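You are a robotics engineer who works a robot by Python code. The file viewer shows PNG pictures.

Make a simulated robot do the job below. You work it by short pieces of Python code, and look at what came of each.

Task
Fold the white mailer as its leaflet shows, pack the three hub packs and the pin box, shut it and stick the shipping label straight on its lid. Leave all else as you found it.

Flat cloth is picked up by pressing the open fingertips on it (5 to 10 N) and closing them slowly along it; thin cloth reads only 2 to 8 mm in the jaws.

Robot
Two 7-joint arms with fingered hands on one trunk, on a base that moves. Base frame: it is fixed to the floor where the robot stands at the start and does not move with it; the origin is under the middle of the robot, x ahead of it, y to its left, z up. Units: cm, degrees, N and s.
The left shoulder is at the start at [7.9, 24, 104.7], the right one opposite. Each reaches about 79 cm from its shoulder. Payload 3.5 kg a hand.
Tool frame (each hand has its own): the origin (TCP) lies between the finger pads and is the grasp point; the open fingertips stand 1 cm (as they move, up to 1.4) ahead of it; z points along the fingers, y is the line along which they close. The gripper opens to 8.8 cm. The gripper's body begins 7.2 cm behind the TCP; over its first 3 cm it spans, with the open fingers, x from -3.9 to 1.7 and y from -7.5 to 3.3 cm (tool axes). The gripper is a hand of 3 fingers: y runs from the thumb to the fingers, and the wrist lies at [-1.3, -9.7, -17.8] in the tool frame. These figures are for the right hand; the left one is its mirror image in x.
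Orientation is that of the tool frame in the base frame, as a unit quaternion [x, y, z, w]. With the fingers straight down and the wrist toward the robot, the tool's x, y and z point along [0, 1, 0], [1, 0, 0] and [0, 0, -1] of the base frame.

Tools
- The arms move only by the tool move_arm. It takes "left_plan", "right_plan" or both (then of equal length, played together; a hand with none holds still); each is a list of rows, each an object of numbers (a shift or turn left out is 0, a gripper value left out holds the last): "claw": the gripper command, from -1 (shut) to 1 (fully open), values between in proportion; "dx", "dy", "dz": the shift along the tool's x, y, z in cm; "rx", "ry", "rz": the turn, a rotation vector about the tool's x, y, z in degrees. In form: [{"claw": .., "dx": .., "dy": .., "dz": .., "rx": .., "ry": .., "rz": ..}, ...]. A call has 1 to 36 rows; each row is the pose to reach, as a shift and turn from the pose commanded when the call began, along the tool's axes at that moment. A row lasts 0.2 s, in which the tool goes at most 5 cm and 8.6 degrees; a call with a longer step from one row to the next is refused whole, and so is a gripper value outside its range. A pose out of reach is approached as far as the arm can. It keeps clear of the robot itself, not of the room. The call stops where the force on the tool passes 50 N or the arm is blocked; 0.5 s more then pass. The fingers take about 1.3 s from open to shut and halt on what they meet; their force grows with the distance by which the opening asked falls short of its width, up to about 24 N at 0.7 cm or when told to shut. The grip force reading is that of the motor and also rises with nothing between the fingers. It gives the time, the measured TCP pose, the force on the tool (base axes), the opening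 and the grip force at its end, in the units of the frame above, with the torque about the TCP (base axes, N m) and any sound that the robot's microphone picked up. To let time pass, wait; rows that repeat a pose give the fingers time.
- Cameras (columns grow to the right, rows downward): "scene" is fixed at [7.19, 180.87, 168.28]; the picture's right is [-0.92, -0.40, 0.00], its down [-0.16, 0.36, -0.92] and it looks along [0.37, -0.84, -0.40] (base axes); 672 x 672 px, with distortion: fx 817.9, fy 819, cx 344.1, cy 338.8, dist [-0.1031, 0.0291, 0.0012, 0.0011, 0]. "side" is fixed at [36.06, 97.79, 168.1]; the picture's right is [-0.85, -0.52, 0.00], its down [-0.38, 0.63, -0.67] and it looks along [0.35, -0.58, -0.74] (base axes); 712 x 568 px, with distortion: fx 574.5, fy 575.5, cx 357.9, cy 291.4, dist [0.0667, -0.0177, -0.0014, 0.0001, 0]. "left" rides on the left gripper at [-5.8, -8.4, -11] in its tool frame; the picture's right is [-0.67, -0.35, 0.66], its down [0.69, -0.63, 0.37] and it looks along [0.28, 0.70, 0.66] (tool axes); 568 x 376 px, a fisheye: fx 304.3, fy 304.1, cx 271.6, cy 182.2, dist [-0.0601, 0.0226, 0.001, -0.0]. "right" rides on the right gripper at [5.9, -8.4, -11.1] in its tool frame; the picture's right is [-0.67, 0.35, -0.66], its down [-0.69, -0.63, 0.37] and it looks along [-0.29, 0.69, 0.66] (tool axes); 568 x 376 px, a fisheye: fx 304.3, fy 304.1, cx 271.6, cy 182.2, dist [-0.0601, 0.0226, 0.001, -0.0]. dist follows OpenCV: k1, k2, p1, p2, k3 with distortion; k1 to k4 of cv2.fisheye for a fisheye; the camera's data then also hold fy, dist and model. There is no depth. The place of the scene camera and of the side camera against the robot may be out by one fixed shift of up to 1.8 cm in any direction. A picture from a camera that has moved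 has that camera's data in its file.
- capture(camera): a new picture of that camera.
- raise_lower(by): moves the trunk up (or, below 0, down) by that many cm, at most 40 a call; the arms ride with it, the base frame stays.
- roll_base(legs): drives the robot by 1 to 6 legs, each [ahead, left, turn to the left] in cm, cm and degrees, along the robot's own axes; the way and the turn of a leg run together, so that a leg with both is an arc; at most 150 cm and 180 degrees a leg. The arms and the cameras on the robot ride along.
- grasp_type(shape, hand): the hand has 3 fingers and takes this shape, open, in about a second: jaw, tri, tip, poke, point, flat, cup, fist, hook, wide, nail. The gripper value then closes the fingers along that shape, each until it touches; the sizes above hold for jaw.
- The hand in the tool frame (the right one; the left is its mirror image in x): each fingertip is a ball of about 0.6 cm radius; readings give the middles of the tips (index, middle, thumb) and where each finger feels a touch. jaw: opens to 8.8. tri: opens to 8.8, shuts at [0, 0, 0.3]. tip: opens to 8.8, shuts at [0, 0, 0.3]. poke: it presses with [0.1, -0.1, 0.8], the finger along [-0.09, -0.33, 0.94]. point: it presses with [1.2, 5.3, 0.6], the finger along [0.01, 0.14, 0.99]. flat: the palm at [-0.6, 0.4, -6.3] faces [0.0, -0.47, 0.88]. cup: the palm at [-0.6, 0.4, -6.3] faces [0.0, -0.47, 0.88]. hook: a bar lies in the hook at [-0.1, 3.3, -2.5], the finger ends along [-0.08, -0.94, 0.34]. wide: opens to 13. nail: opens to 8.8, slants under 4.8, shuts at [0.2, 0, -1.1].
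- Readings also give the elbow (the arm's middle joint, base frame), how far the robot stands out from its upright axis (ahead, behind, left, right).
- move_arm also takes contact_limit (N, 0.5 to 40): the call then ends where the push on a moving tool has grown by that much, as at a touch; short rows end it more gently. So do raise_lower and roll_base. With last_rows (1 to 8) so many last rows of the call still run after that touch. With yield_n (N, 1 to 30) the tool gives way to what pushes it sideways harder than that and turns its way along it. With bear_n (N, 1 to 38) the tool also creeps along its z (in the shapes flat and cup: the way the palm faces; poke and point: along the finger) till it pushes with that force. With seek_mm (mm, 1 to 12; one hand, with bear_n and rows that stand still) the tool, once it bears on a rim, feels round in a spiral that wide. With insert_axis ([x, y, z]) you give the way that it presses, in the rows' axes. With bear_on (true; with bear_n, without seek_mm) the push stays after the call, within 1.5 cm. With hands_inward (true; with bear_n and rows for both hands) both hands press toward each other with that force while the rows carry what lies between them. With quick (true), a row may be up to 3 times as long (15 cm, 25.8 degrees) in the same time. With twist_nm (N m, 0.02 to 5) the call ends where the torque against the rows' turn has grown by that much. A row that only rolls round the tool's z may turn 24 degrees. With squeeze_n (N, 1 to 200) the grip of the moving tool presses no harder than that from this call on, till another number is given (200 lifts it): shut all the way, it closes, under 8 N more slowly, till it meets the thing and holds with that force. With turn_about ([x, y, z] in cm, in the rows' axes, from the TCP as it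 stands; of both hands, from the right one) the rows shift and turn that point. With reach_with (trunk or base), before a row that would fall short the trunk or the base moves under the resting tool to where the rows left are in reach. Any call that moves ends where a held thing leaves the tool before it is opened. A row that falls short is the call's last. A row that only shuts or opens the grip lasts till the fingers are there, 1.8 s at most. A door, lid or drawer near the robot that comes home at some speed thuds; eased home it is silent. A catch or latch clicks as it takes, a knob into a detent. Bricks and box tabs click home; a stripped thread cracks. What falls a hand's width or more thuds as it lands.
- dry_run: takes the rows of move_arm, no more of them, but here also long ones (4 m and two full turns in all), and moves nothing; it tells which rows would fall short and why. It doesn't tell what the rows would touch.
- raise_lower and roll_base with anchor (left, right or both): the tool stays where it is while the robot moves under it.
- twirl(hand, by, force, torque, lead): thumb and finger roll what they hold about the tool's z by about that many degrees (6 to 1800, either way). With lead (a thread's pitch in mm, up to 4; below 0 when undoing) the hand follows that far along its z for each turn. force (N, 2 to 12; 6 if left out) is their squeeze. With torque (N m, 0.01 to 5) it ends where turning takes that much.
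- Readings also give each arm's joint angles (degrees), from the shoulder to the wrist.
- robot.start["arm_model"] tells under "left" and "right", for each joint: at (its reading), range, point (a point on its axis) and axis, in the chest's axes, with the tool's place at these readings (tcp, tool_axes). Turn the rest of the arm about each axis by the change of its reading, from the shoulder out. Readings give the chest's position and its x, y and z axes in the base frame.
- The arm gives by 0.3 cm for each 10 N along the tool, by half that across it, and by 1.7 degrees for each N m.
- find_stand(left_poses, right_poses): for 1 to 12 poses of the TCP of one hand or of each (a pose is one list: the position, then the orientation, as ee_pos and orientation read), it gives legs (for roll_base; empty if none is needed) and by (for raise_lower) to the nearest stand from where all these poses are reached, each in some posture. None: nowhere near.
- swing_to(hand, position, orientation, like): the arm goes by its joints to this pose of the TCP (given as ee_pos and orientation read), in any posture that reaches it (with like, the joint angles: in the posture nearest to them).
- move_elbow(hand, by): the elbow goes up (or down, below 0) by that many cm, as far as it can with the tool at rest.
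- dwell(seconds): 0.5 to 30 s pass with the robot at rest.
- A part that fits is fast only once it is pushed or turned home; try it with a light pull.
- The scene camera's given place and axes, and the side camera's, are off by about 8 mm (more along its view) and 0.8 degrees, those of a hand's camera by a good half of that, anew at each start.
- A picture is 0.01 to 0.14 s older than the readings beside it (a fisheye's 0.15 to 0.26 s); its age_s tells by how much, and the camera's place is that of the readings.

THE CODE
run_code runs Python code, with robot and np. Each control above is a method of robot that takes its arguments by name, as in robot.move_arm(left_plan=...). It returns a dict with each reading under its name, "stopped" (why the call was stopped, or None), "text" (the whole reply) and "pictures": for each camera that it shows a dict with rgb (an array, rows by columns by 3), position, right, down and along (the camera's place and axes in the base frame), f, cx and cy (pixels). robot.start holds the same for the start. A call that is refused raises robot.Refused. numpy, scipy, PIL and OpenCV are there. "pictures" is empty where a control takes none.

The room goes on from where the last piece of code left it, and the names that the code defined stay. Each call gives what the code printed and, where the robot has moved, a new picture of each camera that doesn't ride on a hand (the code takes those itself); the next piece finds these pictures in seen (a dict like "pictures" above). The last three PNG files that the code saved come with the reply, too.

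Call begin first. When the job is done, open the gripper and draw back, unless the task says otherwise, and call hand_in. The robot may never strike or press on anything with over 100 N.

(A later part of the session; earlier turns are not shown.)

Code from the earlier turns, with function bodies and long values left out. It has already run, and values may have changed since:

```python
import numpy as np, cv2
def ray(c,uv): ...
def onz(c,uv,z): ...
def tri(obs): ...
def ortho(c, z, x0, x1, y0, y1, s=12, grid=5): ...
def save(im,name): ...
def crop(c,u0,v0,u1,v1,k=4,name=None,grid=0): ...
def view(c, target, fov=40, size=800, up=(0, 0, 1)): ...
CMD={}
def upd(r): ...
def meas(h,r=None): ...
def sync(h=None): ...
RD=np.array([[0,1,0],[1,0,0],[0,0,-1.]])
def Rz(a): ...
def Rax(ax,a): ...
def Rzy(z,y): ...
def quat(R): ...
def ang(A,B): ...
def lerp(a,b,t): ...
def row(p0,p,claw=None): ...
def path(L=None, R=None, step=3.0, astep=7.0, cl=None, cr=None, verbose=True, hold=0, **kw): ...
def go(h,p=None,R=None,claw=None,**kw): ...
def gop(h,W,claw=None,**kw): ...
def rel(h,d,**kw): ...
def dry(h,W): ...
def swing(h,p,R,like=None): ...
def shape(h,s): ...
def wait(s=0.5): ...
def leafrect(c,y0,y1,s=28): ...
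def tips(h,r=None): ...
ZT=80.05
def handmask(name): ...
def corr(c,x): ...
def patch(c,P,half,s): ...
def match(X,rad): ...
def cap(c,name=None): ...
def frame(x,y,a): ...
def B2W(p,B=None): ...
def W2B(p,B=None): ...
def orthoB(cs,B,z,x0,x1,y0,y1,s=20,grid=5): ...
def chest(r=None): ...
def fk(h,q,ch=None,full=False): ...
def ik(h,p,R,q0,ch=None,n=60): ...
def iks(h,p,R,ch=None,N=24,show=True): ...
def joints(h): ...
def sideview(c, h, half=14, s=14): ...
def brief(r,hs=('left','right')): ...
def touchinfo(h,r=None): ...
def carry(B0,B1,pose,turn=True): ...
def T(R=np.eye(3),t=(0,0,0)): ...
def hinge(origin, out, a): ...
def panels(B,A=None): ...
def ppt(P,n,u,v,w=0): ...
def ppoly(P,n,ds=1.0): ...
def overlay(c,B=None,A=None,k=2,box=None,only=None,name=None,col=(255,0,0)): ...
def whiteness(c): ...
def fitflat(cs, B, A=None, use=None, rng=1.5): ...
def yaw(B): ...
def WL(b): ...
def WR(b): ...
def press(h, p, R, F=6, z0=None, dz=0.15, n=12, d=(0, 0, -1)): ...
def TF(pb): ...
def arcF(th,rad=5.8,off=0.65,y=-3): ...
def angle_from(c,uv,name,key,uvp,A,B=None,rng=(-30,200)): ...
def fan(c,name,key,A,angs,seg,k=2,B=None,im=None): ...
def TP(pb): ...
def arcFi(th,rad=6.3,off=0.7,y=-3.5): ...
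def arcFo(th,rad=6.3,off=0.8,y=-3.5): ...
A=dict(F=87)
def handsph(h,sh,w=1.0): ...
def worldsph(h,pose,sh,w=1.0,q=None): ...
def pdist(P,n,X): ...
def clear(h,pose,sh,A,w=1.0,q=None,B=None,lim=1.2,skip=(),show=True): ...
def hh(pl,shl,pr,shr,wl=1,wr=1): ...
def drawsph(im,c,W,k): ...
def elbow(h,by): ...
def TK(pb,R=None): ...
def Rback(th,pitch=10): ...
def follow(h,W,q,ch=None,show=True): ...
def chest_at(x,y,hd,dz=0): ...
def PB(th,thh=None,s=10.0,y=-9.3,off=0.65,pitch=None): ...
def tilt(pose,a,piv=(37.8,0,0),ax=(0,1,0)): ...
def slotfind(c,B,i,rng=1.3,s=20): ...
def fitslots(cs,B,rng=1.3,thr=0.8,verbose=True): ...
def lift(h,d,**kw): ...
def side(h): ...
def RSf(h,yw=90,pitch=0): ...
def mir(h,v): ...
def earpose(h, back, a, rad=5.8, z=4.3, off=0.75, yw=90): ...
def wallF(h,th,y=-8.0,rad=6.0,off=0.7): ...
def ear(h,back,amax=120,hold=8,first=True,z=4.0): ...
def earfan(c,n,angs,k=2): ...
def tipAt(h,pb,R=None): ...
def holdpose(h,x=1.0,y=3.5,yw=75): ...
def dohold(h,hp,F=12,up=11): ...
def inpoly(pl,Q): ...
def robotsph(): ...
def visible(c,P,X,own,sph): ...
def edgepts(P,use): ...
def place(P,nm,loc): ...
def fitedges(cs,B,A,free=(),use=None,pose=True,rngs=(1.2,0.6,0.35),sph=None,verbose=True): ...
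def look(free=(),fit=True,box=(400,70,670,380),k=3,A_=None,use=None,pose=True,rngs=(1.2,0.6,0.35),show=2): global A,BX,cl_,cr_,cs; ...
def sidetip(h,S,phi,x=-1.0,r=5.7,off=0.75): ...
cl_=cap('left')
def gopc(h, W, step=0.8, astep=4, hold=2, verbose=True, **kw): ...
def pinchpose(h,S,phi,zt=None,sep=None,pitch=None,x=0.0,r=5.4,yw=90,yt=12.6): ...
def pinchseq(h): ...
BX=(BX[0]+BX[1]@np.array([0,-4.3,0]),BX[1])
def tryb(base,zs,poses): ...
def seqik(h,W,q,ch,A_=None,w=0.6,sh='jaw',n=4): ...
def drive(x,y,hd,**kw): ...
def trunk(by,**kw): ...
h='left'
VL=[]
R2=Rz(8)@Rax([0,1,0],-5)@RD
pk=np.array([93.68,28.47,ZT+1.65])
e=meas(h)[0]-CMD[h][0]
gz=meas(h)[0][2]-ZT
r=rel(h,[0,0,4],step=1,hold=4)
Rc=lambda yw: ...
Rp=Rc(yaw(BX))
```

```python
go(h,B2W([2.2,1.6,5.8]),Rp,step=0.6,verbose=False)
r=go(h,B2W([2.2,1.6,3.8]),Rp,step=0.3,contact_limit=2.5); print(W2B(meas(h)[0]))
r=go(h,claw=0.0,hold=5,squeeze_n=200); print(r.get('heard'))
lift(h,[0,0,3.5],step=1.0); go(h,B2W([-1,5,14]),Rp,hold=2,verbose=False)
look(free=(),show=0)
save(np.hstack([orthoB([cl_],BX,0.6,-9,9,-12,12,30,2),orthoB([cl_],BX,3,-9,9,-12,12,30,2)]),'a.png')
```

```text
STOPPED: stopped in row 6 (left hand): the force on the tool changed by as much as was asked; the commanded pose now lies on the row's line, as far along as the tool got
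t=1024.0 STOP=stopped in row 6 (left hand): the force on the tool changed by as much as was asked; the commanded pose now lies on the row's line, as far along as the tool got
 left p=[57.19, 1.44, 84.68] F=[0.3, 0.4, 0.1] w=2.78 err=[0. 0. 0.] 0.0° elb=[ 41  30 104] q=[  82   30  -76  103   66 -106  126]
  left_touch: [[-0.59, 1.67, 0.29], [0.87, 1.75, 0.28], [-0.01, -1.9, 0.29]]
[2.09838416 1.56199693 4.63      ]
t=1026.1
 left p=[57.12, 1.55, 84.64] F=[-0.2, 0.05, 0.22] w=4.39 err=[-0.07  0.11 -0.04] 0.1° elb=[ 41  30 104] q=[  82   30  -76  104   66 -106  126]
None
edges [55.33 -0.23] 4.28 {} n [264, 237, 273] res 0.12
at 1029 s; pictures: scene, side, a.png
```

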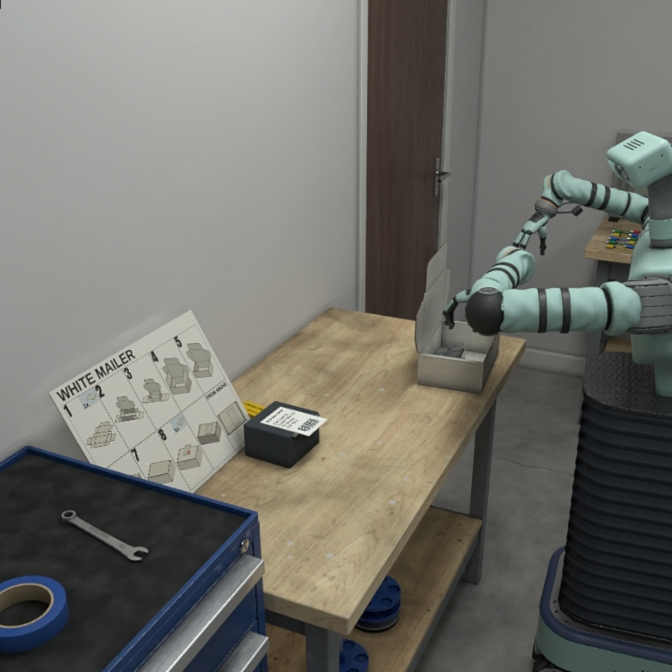

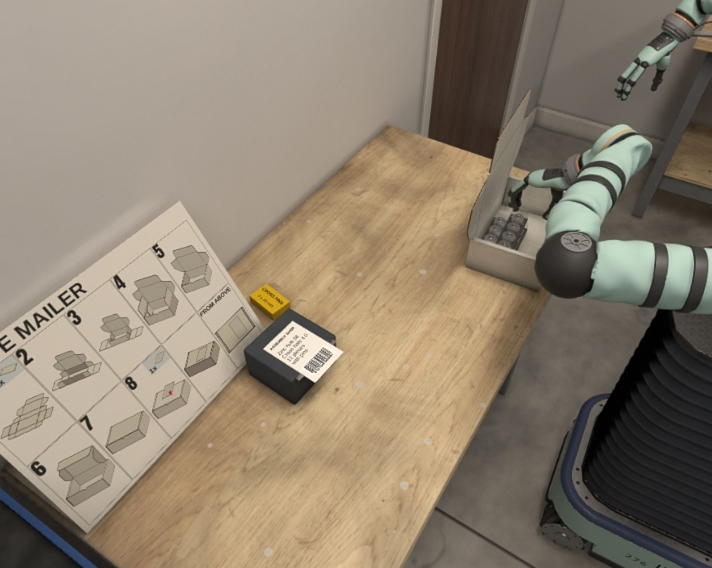

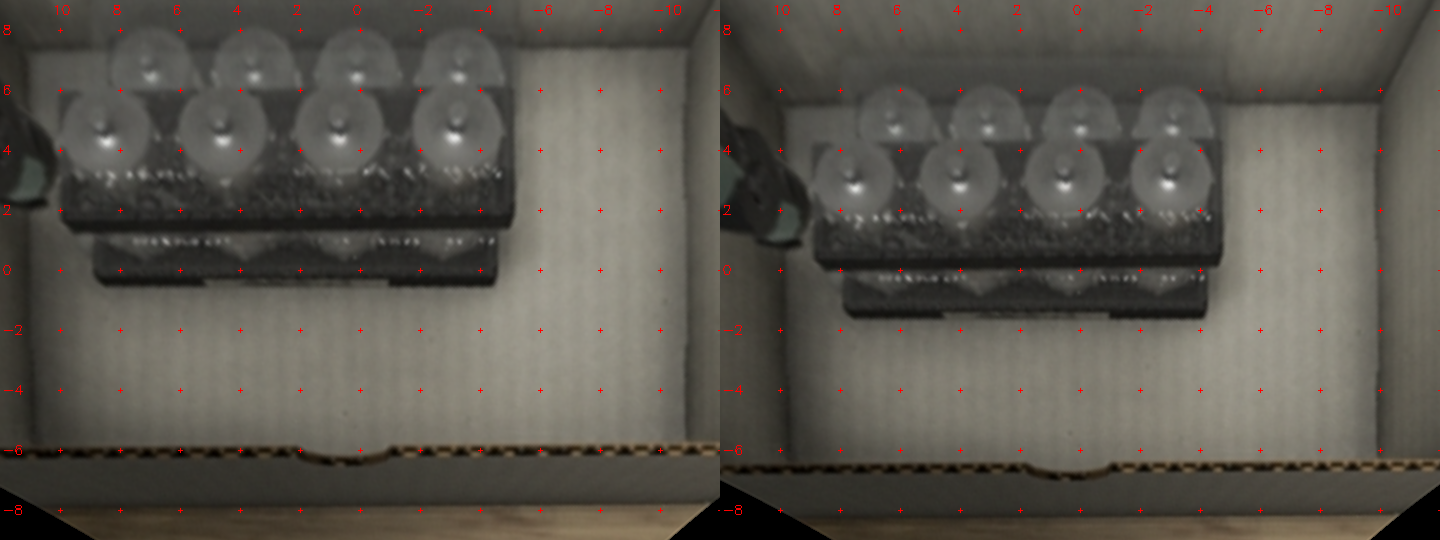

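```python
gop(h,[(B2W([-3,13,17]),RSf('left',25)),((50,35,101),Rz(-40)@RD)],claw=1,verbose=False)
drive(17,8,0); trunk(-9)
R4=Rz(-11)@RD; pk=np.array([90.1,42.5,ZT+1.9])
q=seqik(h,[CMD[h],((78,40,96),Rz(-25)@RD),(pk+[0,0,9],R4),(pk,R4)],joints(h),chest(),w=1)
S,N=worldsph(h,(pk,R4),'jaw',1,q)
# dispenser block approx
lo=np.array([70,46.5,80]);hi=np.array([85,60,88.6]); d=np.linalg.norm(np.maximum(0,np.maximum(lo-S[:,:3],S[:,:3]-hi)),axis=1)-S[:,3]; print(d.min(),N[d.argmin()])
gop(h,[((78,40,96),Rz(-25)@RD),(pk+[0,0,9],R4),(pk+[0,0,4.5],R4)],step=2.5,hold=3)
c=cap(h,'a.png'); save(np.hstack([ortho(c,ZT+z,82,98,35,50,30,2) for z in (0,2.9)]),'b.png'); print(tips(h).round(2))
```

```text
base [16.94, 7.88, 0.1] None None L [63.88, 40.34, 100.83] R [56.5, -30.31, 101.04]
chest [23.69, 7.97, 101.07] None L [63.87, 40.21, 92.04] [30.95, 58.03, 115.08] R [56.6, -30.17, 92.23] [26.1, -46.28, 98.72]
[63.9 40.2 92. ] [ 57. 118. -35. 121. 140. -53.  -7.] e 0.0 mg 23 elb [ 31.  59. 113.] hand 18.7 WL arm 24.4 SL
[78. 40. 96.] [ 77.  81. -32.  94. 115. -91.  34.] e 0.0 mg 49 elb [ 46.  57. 103.] hand 20.8 WL arm 24.2 SL
[90.1 42.5 91. ] [ 86.  61. -37.  61.  96. -87.  29.] e 0.0 mg 59 elb [ 54.  50. 100.] hand 25.5 WL arm 24.2 SL
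[90.1 42.5 82. ] [ 76.  57. -34.  63.  88. -77.  25.] e 0.0 mg 61 elb [53. 50. 95.] hand 25.3 WL arm 24.2 SL
2.4929236214714194 t1
t=1039.2
 left p=[90.12, 42.63, 85.95] F=[0.2, -0.02, -0.16] w=8.12 err=[ 0.02  0.13 -0.5 ] 0.6° elb=[53 50 97] q=[ 80  61 -36  65  93 -82  28]
[[94.71 41.2  85.58]
 [95.2  42.63 85.55]
 [85.26 43.68 85.9 ]]
at 1039 s; pictures: scene, side, a.png, b.png
```

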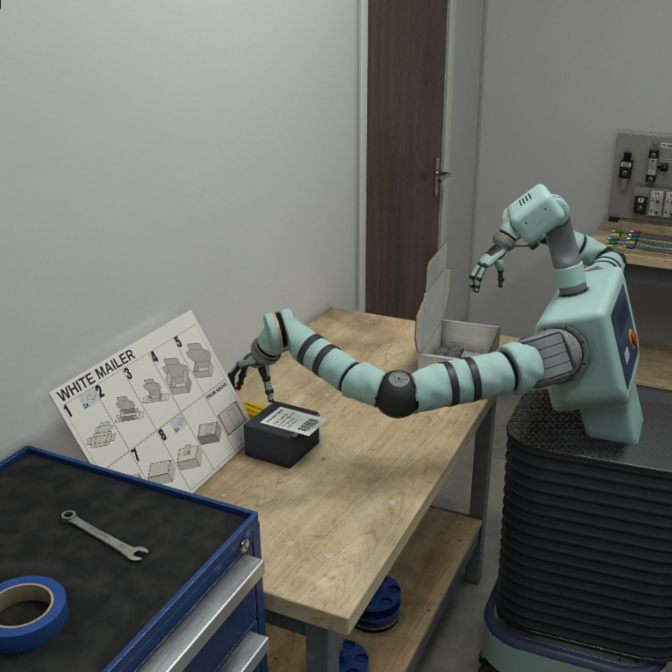

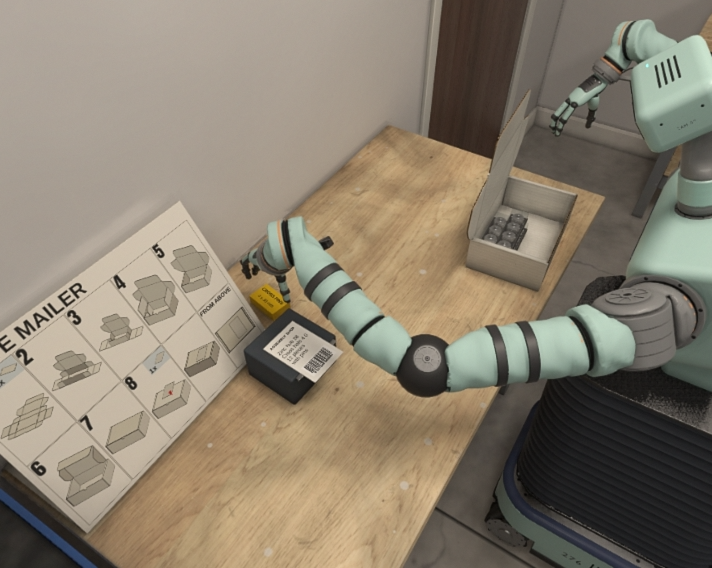

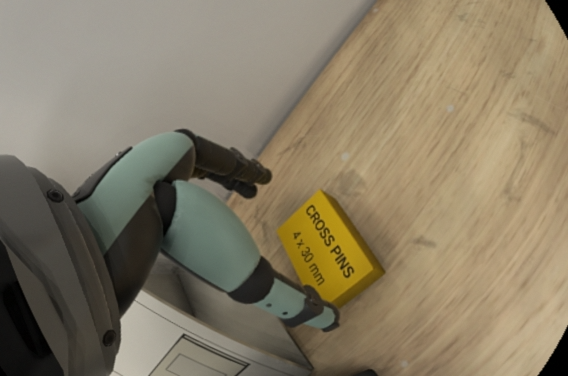

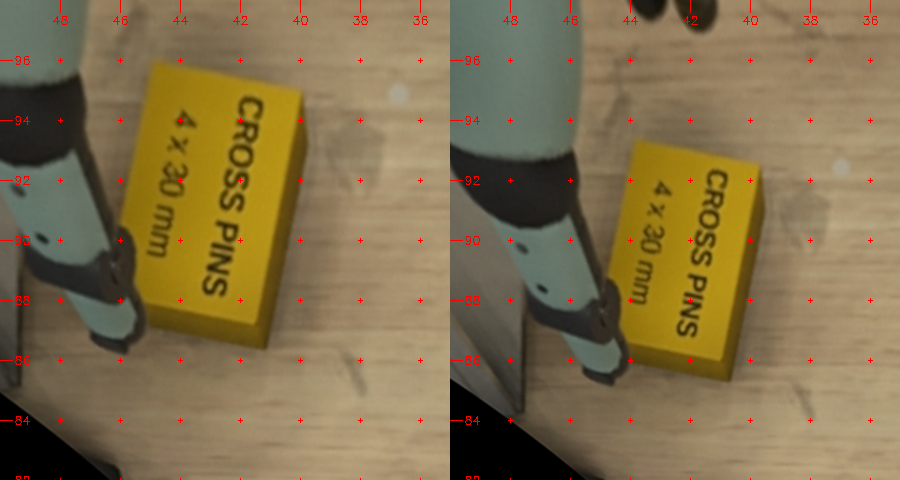

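```python
pk=np.array([90.15,42.55,ZT+1.6]); e=meas(h)[0]-CMD[h][0]
go(h,pk-e,R4,step=1,contact_limit=4,hold=1); print(tips(h).round(2))
r=go(h,claw=-1,hold=5,squeeze_n=10); print(r['left_finger_force']); gz=meas(h)[0][2]-ZT; print(gz)
r=rel(h,[0,0,4],step=1,hold=4)
cap(h,'a.png');
```

```text
t=1043.3
 left p=[90.13, 42.56, 81.99] F=[0.8, -0.8, 0.6] w=8.12 err=[ 0.    0.14 -0.16] 0.6° elb=[53 51 96] q=[ 76  60 -36  65  90 -76  26]
[[94.72 41.13 81.62]
 [95.21 42.56 81.59]
 [85.27 43.61 81.94]]
t=1045.2
 left p=[90.12, 42.56, 82.01] F=[-0.15, -0.06, 0.24] w=7.32 err=[-0.01  0.14 -0.14] 0.6° elb=[53 51 96] q=[ 76  60 -36  65  90 -76  26]
  left_touch: [[-0.46, 3.54, -0.16], [0.94, 3.43, 0.28], [-0.14, -3.51, 0.15]]
9.9
1.960000000000008
t=1046.9
 left p=[90.15, 42.38, 85.85] F=[-0.27, 0.09, -0.58] w=7.38 err=[ 0.02 -0.04 -0.3 ] 0.6° elb=[53 51 97] q=[ 80  61 -36  65  92 -81  28]
  left_touch: [[-0.47, 3.54, -0.07], [1.03, 3.51, 0.43], [0.04, -3.48, 0.07]]
at 1047 s; pictures: scene, side, a.png
```

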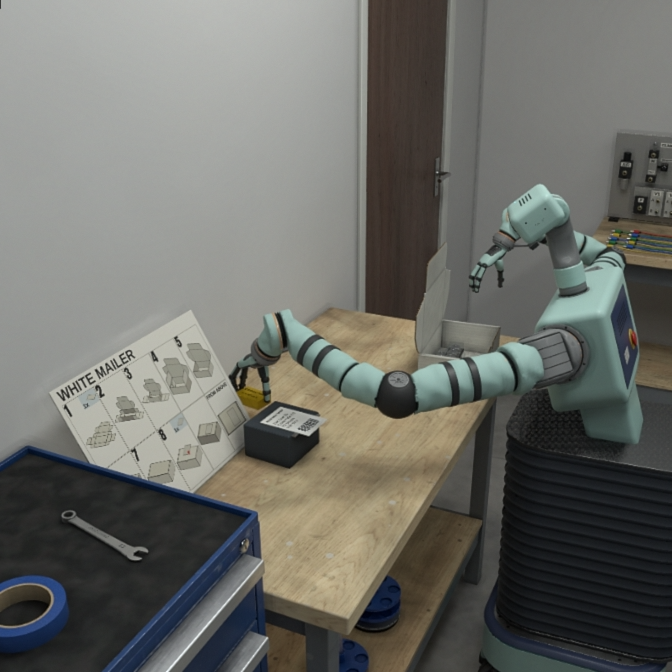

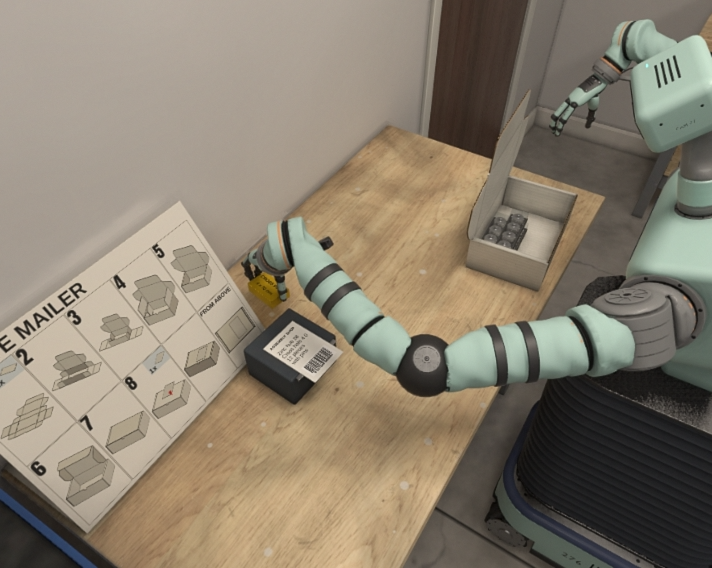

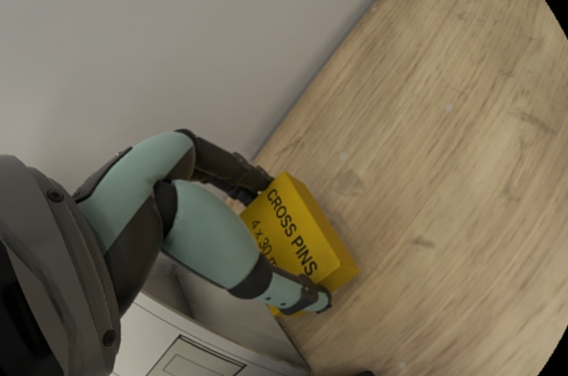

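```python
gop(h,[((90,41,93),R4),((80,37,95),Rz(-25)@RD),((68,38,94),Rz(-45)@RD)],step=2,astep=5)
trunk(9); drive(4.5,0,3)
look(free=(),show=0)
Rp=RSf(h,90)
gop(h,[((52,26,98),Rz(-60)@RD),(B2W([-3,12,14]),RSf(h,80)),(B2W([-3.1,1.8,12]),Rp)],step=2,astep=5,hold=2)
go(h,B2W([-3.1,1.8,8.3]),Rp,step=1.5,hold=3,contact_limit=4); print(W2B(tips(h)).round(2).tolist())
look(fit=False,show=1)
save(np.hstack([orthoB([cl_],BX,0.4,-9,9,-12,12,30,2),orthoB([cl_],BX,W2B(meas(h)[0])[2]-gz,-9,9,-12,12,30,2)]),'a.png')
```

```text
t=1050.8
 left p=[68.09, 38.34, 93.81] F=[-0.6, 0.1, -0.5] w=7.14 err=[ 0.09  0.34 -0.19] 0.1° elb=[ 38  60 104] q=[ 50  95 -11 112 131 -80  14]
  left_touch: [[-0.51, 3.47, -0.17], [0.79, 3.45, 0.4], [-0.14, -3.47, 0.06]]
chest [19.94, 7.96, 111.02] None L [68.09, 38.07, 102.61] [37.82, 59.01, 112.66] R [56.82, -30.38, 100.83] [24.79, -46.16, 111.28]
base [4.52, 0.07, 2.4] None None L [54.15, 32.73, 102.73] R [46.1, -36.2, 100.94]
edges [55.15 -0.24] 4.29 {} n [136, 262, 271] res 0.09
t=1059.2
 left p=[51.86, 1.15, 92.09] F=[-0.23, -0.49, -0.78] w=6.91 err=[-0.07 -0.17  0.04] 0.4° elb=[ 39  35 103] q=[ 74  38 -49 101 110 -85   6]
  left_touch: [[-0.55, 3.45, -0.21], [0.9, 3.48, 0.46], [-0.1, -3.52, 0.3]]
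t=1061.8
 left p=[52.03, 1.3, 88.3] F=[-0.25, 0.01, -0.43] w=7.02 err=[ 0.1  -0.02 -0.05] 0.4° elb=[ 38  36 101] q=[ 69  36 -50 100 105 -82   2]
  left_touch: [[-0.47, 3.37, -0.1], [0.96, 3.39, 0.4], [-0.02, -3.66, 0.29]]
[[-3.53, -2.23, 7.79], [-2.12, -2.07, 7.82], [-2.95, 5.78, 7.96]]
at 1062 s; pictures: scene, side, o2.png, a.png
```

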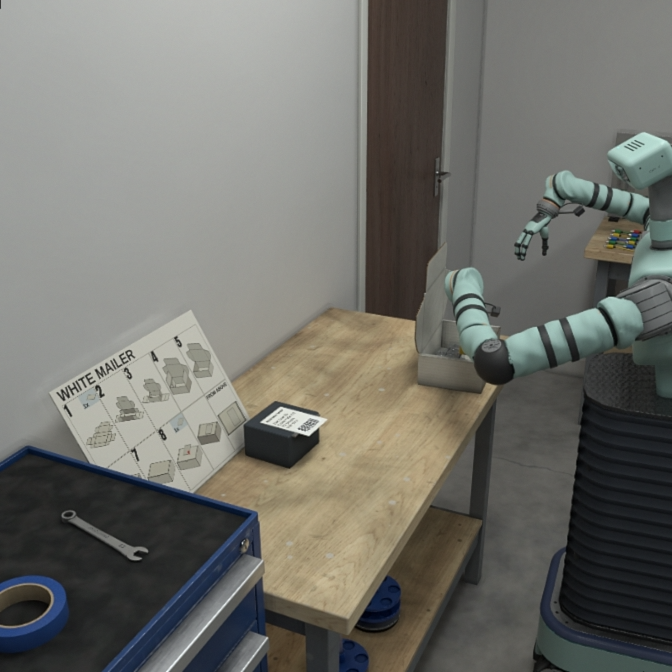

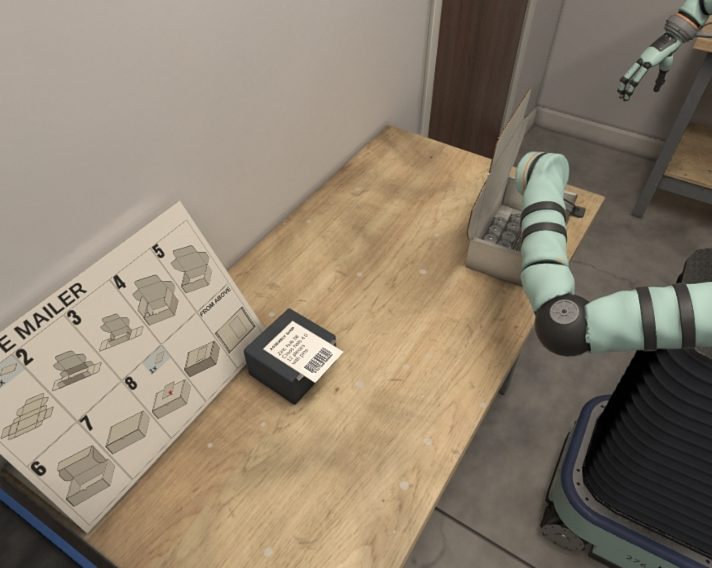

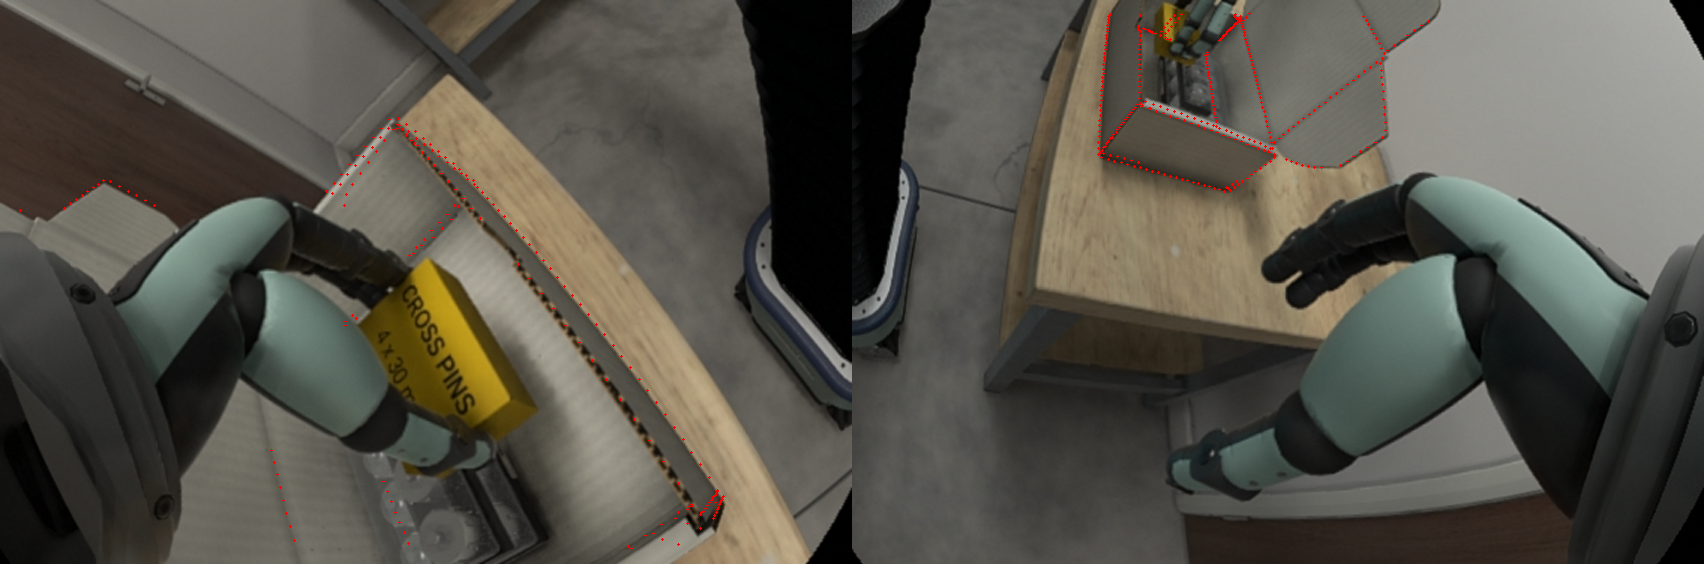

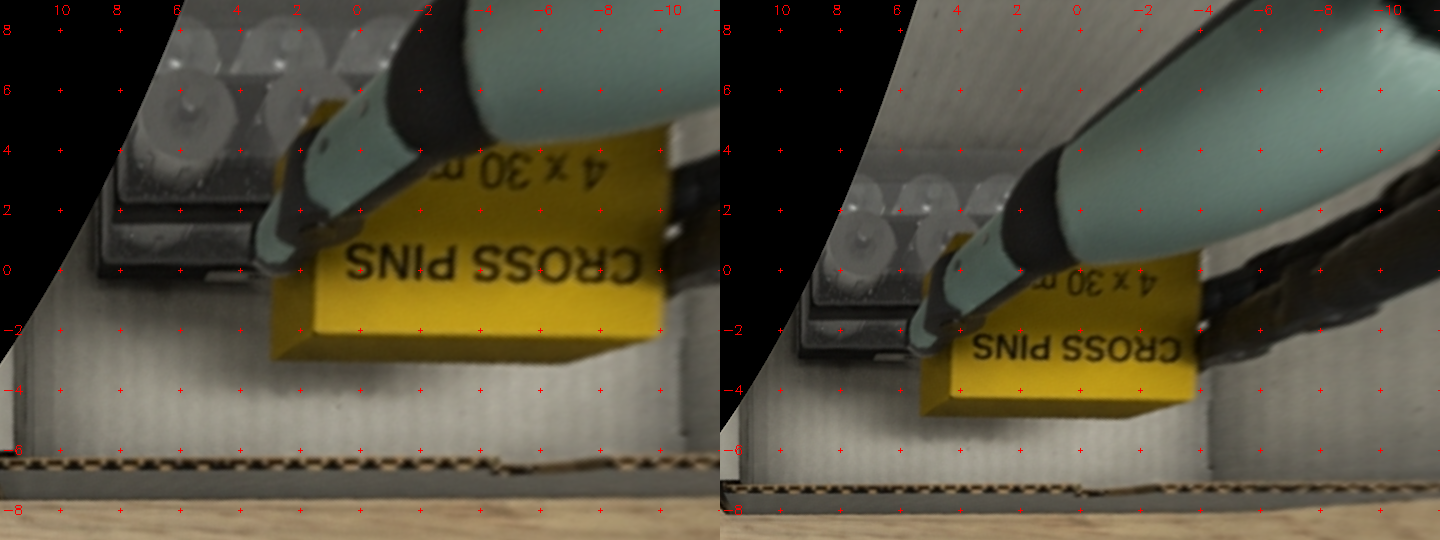

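```python
r=go(h,B2W([-3.35,1.8,4]),Rp,step=1,contact_limit=2.5,hold=1)
if not r['stopped']:
    r=go(h,B2W([-3.35,1.8,1.8]),Rp,step=0.3,contact_limit=2.0)
print(W2B(meas(h)[0]))
if W2B(meas(h)[0])[2]<2.8:
    r=go(h,claw=1,hold=5,squeeze_n=200); print(r.get('heard'))
    lift(h,[0,0,4],step=1.0); go(h,B2W([-3,6,14]),Rp,hold=2,verbose=False)
look(free=('K','D','F'),show=1)
save(np.hstack([orthoB([cl_],BX,0.4,-9,9,-12,12,30,2),orthoB([cl_],BX,2.5,-9,9,-12,12,30,2)]),'a.png')
```

```text
t=1063.8
 left p=[51.75, 1.08, 84.18] F=[0.8, 0.5, -0.1] w=7.16 err=[ 0.07 -0.23  0.13] 0.3° elb=[37 35 98] q=[ 65  35 -51  98 100 -79  -1]
  left_touch: [[-0.51, 3.36, -0.1], [0.89, 3.44, 0.43], [0.04, -3.61, 0.32]]
STOPPED: stopped in row 8 (left hand): the force on the tool changed by as much as was asked; the commanded pose now lies on the row's line, as far along as the tool got
t=1066.0 STOP=stopped in row 8 (left hand): the force on the tool changed by as much as was asked; the commanded pose now lies on the row's line, as far along as the tool got
 left p=[51.81, 1.35, 82.42] F=[0.8, 0.2, 0.9] w=7.16 err=[0. 0. 0.] 0.0° elb=[36 35 97] q=[ 63  34 -52  97  98 -77  -4]
  left_touch: [[-0.53, 3.36, -0.12], [0.94, 3.43, 0.42], [-0.06, -3.58, 0.09]]
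[-3.21442157  1.83366192  2.37      ]
t=1068.6
 left p=[51.81, 1.36, 82.41] F=[-0.03, 0.07, 0.11] w=8.7 err=[ 0.    0.01 -0.01] 0.1° elb=[36 35 97] q=[ 63  34 -52  97  98 -77  -4]
None
edges [55.26 -0.25] 4.05 {'K': np.float64(89.4), 'D': np.float64(2.8), 'F': np.float64(90.7)} n [225, 240, 279] res 0.10
at 1071 s; pictures: scene, side, o2.png, a.png
```

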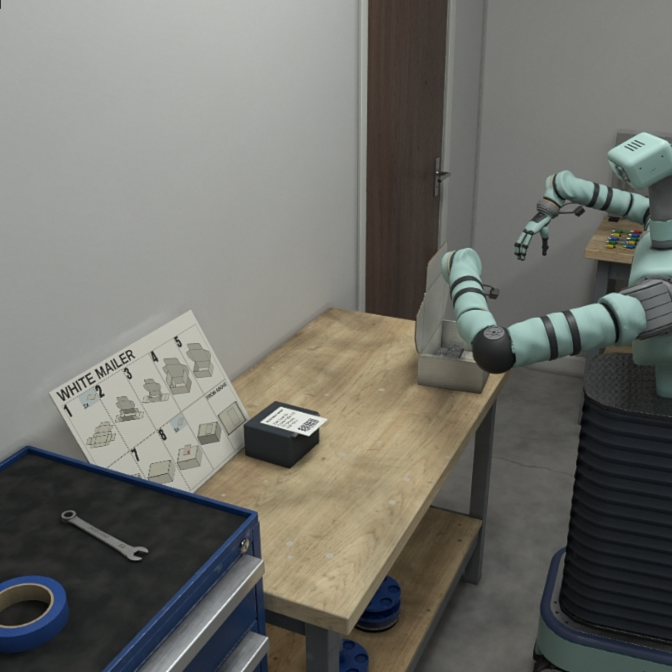

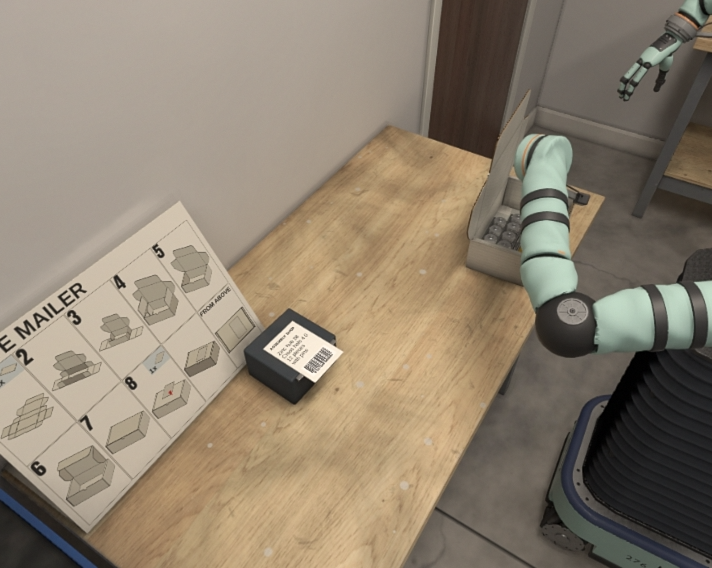

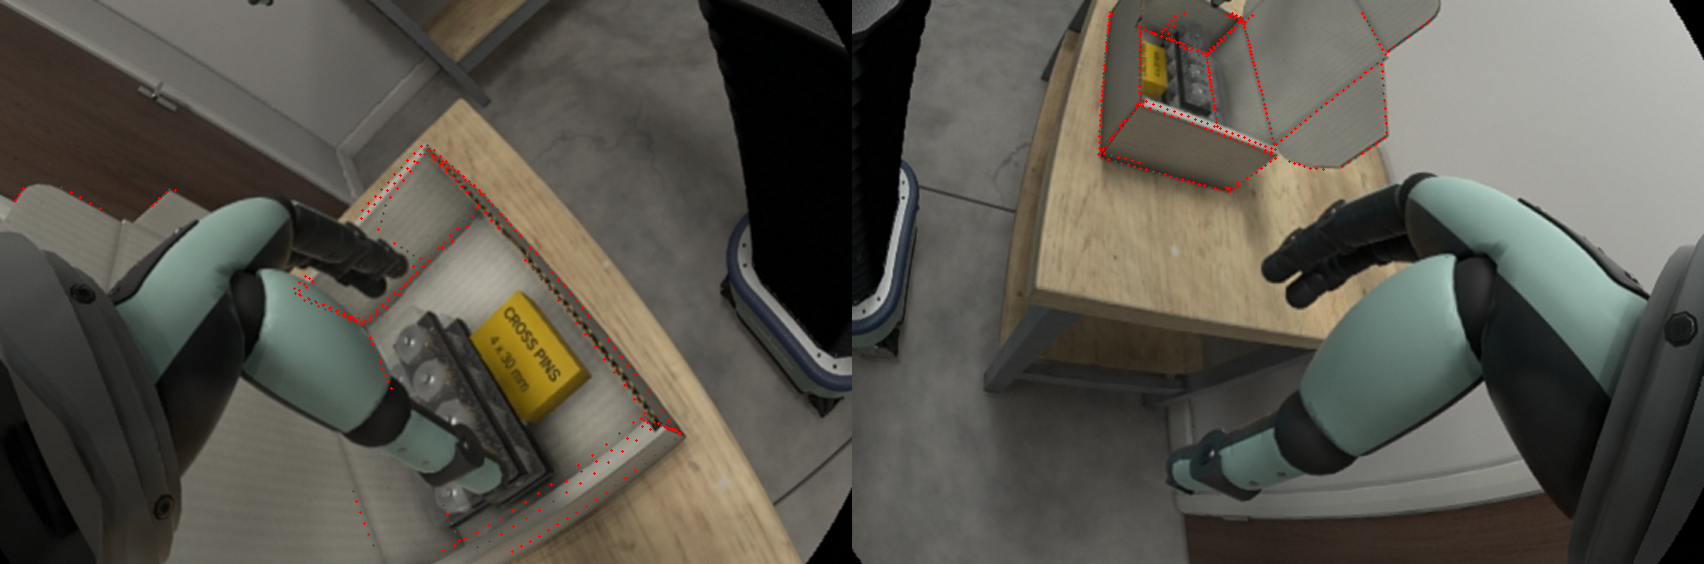

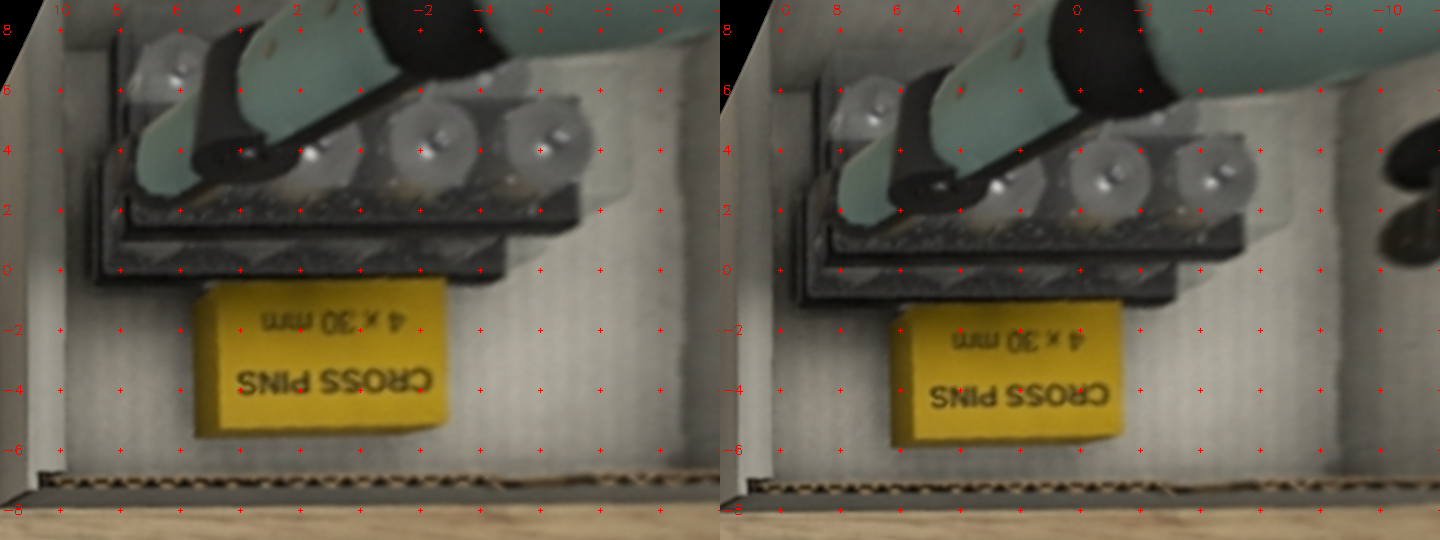

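```python
A.update(K=91,D=0.3,F=90.7)
def lidp(D,n,y,v):
    # point in the lid's frame (n: outward normal, v: along the lid), D measured from upright
    d=np.radians(D); return np.array([7.6+n*np.cos(d)-v*np.sin(d),y,7.97+v*np.cos(d)+n*np.sin(d)])
def tuckp(D,U,u,off,y=0):
    a=np.radians(U); return lidp(D,-u*np.sin(a)+off*np.cos(a),y,14.95+u*np.cos(a)+off*np.sin(a))
def pullpose(U,D=1.3,u=5.9):
    R=BX[1]@Rax([0,1,0],-min(U,40)*0.25)@Rz(87)@RD
    c=tuckp(D,U,u,0.70)
    xo=0.25*max(0,np.cos(np.radians(U)))
    return (B2W(c)-R@np.array([xo,0,0.22]),R)
Rs=RSf('left',25,-48); sup=tipAt('left',lidp(1.3,-0.72,0.5,12.0),Rs); sup0=tipAt('left',lidp(1.3,-6,2.5,12.0),Rs)
for b,dz in [((4.52,0.07,2.4),0),((8,0,2.4),3)]:
    ch=chest_at(*b,dz); print(b,dz)
    seqik('left',[CMD['left'],(B2W([-8,9,19]),RSf('left',60,-15)),sup0,sup],joints('left'),ch,sh='flat')
    p0=pullpose(0)
    q=seqik('right',[CMD['right'],(B2W([-2,-16,34]),RSf('right',80)),(p0[0]+[1.2,0,5],p0[1]),(p0[0]+[1.2,0,0],p0[1])],joints('right'),ch,w=1)
    for U in (0,30,60,80,100):
        q=seqik('right',[pullpose(U)],q,ch,dict(A,U=U),w=1)
        print('      ',hh(sup,'flat',pullpose(U),'jaw'),clear('left',sup,'flat',dict(A,U=U),show=False))
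```

```text
(4.52, 0.07, 2.4) 0
[51.7  5.5 94. ] [ 73.  46. -47. 103. 117. -85.   3.] e 0.0 mg 41 elb [ 38.  39. 104.] hand 5.9 U arm 6.7 U
[46.6  8.2 99. ] [ 64.  63. -39. 134.  88. -68.  44.] e 0.0 mg 10 elb [ 31.  47. 106.] hand 9.7 U arm 20.2 U
[51.6  3.2 92.2] [ 30.  27. -45. 132.  -6. -68.  70.] e 0.0 mg 12 elb [23. 35. 85.] hand 5.3 D arm 11.4 SL
[57.   1.6 92.3] [ 37.  23. -42. 121.  -3. -63.  67.] e 0.0 mg 23 elb [26. 33. 86.] hand -0.0 D arm 7.5 SL
[ 46.1 -36.2 100.9] [ -4.  88.  32. 114. 139. -88.  -3.] e 0.0 mg 25 elb [ 16. -54. 110.] hand 19.6 WR arm 35.9 WR
[ 54.4 -16.4 114. ] [  88.   67.  -35.   92.  153. -111.    9.] e 0.0 mg 11 elb [ 37. -43. 116.] hand 7.8 U arm 24.7 U
[ 64.5   0.3 114.1] [ 105.   27.  -32.   44.  133. -122.   -2.] e 0.0 mg 31 elb [ 44. -22. 118.] hand 3.5 U arm 13.3 U
[ 64.5   0.3 109.1] [  96.   26.  -29.   53.  127. -119.   -2.] e 0.0 mg 37 elb [ 45. -23. 113.] hand 1.1 U arm 9.4 U
[ 63.3   0.3 109.1] [  95.   28.  -30.   59.  129. -118.    1.] e 0.0 mg 35 elb [ 45. -24. 112.] hand -0.1 U arm 9.7 U
       (8.9, 'm2', 'i2') {'D:m2': -0.0}
[6.020e+01 1.000e-01 1.086e+02] [  89.   35.  -33.   79.  124. -109.    4.] e 0.0 mg 40 elb [ 44. -28. 110.] hand 0.0 U arm 10.3 U
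       (7.8, 'm1', 'i2') {'D:m2': -0.0}
[ 5.780e+01 -1.000e-01  1.067e+02] [  85.   39.  -35.   91.  121. -103.    6.] e 0.0 mg 43 elb [ 44. -31. 109.] hand -0.0 U arm 11.2 U
       (5.9, 'm1', 'i2') {'D:m2': -0.0}
[ 5.680e+01 -1.000e-01  1.048e+02] [ 83.  41. -37.  95. 119. -99.   6.] e 0.0 mg 45 elb [ 43. -32. 108.] hand -0.0 U arm 12.0 U
       (4.2, 'm1', 'i2') {'D:m2': -0.0}
[ 56.6  -0.2 102.7] [ 81.  42. -39.  97. 117. -95.   4.] e 0.0 mg 47 elb [ 43. -33. 107.] hand -0.1 U arm 12.7 U
       (2.4, 'm1', 'i2') {'D:m2': -0.0}
(8, 0, 2.4) 3
[51.7  5.5 94. ] [ 67.  46. -49. 109. 111. -82.   4.] e 0.0 mg 35 elb [ 39.  40. 106.] hand 5.9 U arm 6.7 U
[46.6  8.2 99. ] [ 55.  62. -40. 139.  81. -68.  46.] e 0.0 mg 5 elb [ 32.  47. 106.] hand 9.7 U arm 20.2 U
[51.6  3.2 92.2] [ 18.  24. -46. 132. -14. -60.  64.] e 0.0 mg 12 elb [20. 34. 86.] hand 5.3 D arm 11.4 SL
[57.   1.6 92.3] [ 26.  21. -43. 122. -11. -57.  64.] e 0.0 mg 22 elb [24. 32. 87.] hand -0.0 D arm 7.5 SL
[ 46.1 -36.2 100.9] [-11.  82.  34. 119. 135. -88.  -3.] e 0.0 mg 25 elb [ 15. -54. 110.] hand 19.6 WR arm 35.9 WR
[ 54.4 -16.4 114. ] [  79.   70.  -33.  102.  149. -105.    8.] e 0.0 mg 15 elb [ 38. -45. 117.] hand 7.8 U arm 24.7 U
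[ 64.5   0.3 114.1] [  96.   32.  -37.   61.  134. -113.    1.] e 0.0 mg 30 elb [ 47. -26. 118.] hand 3.5 U arm 13.6 U
[ 64.5   0.3 109.1] [  88.   30.  -34.   67.  128. -111.   -0.] e 0.0 mg 36 elb [ 47. -26. 113.] hand 1.1 U arm 9.8 U
[ 63.3   0.3 109.1] [  87.   32.  -35.   71.  128. -110.    2.] e 0.0 mg 36 elb [ 47. -27. 113.] hand -0.1 U arm 10.1 U
       (8.9, 'm2', 'i2') {'D:m2': -0.0}
[6.020e+01 1.000e-01 1.086e+02] [  83.   38.  -36.   89.  122. -102.    5.] e 0.0 mg 42 elb [ 46. -31. 112.] hand 0.0 U arm 10.8 U
       (7.8, 'm1', 'i2') {'D:m2': -0.0}
[ 5.780e+01 -1.000e-01  1.067e+02] [ 79.  41. -38.  99. 117. -97.   7.] e 0.0 mg 45 elb [ 45. -33. 111.] hand -0.0 U arm 11.8 U
       (5.9, 'm1', 'i2') {'D:m2': -0.0}
[ 5.680e+01 -1.000e-01  1.048e+02] [ 77.  42. -40. 103. 115. -93.   7.] e 0.0 mg 41 elb [ 45. -34. 110.] hand -0.0 U arm 12.5 U
       (4.2, 'm1', 'i2') {'D:m2': -0.0}
[ 56.6  -0.2 102.7] [ 75.  43. -42. 104. 112. -90.   6.] e 0.0 mg 40 elb [ 45. -34. 109.] hand -0.1 U arm 13.2 U
       (2.4, 'm1', 'i2') {'D:m2': -0.0}
at 1071 s; pictures: none, as the robot has not moved
```

```python
go('left',B2W([-9,11,17]),RSf('left',60,-15),verbose=False); shape('left','flat')
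gop('left',[tipAt('left',lidp(1.3,-7,3.5,12.0),Rs),tipAt('left',lidp(1.3,-2.0,0.9,12.0),Rs)],step=2,astep=5,hold=3)
print(W2B(tips('left')).round(2).tolist())
p0=pullpose(0)
gop('right',[(B2W([-3,-18,33]),RSf('right',80)),(B2W([2,-8,35]),p0[1]),(p0[0]+[1.5,0,5.5],p0[1])],claw=1,hold=3,step=2.5)
print(W2B(tips('right')).round(2).tolist())
look(free=('K','D','U'),show=2,box=(380,0,700,330))
```

```text
left flat [[-0.97, 7.77, -1.81], [0.94, 8.48, -1.15], [-4.15, 4.24, -3.81]] None
t=1076.8
 left p=[55.48, 1.74, 92.15] F=[0.57, 0.0, -0.22] w=0.0 err=[-0.25 -0.15 -0.14] 0.6° elb=[25 33 85] q=[ 34  22 -42 124  -3 -64  64]
[[3.61, -0.58, 19.04], [5.1, 0.68, 19.73], [-0.8, -1.27, 18.38]]
t=1082.1
 right p=[64.8, 0.22, 114.49] F=[0.35, 0.14, -0.05] w=8.79 err=[-0.01 -0.09 -0.11] 0.3° elb=[ 44 -22 118] q=[ 105   27  -32   45  134 -122   -2]
[[9.34, 4.71, 34.2], [10.75, 4.72, 34.04], [9.23, -5.24, 34.38]]
edges [55.22 -0.11] 4.18 {'K': np.float64(93.7), 'D': np.float64(-3.9), 'U': np.float64(2.7)} n [383, 212, 274] res 0.10
at 1082 s; pictures: scene, side, o2.png, o.png
```

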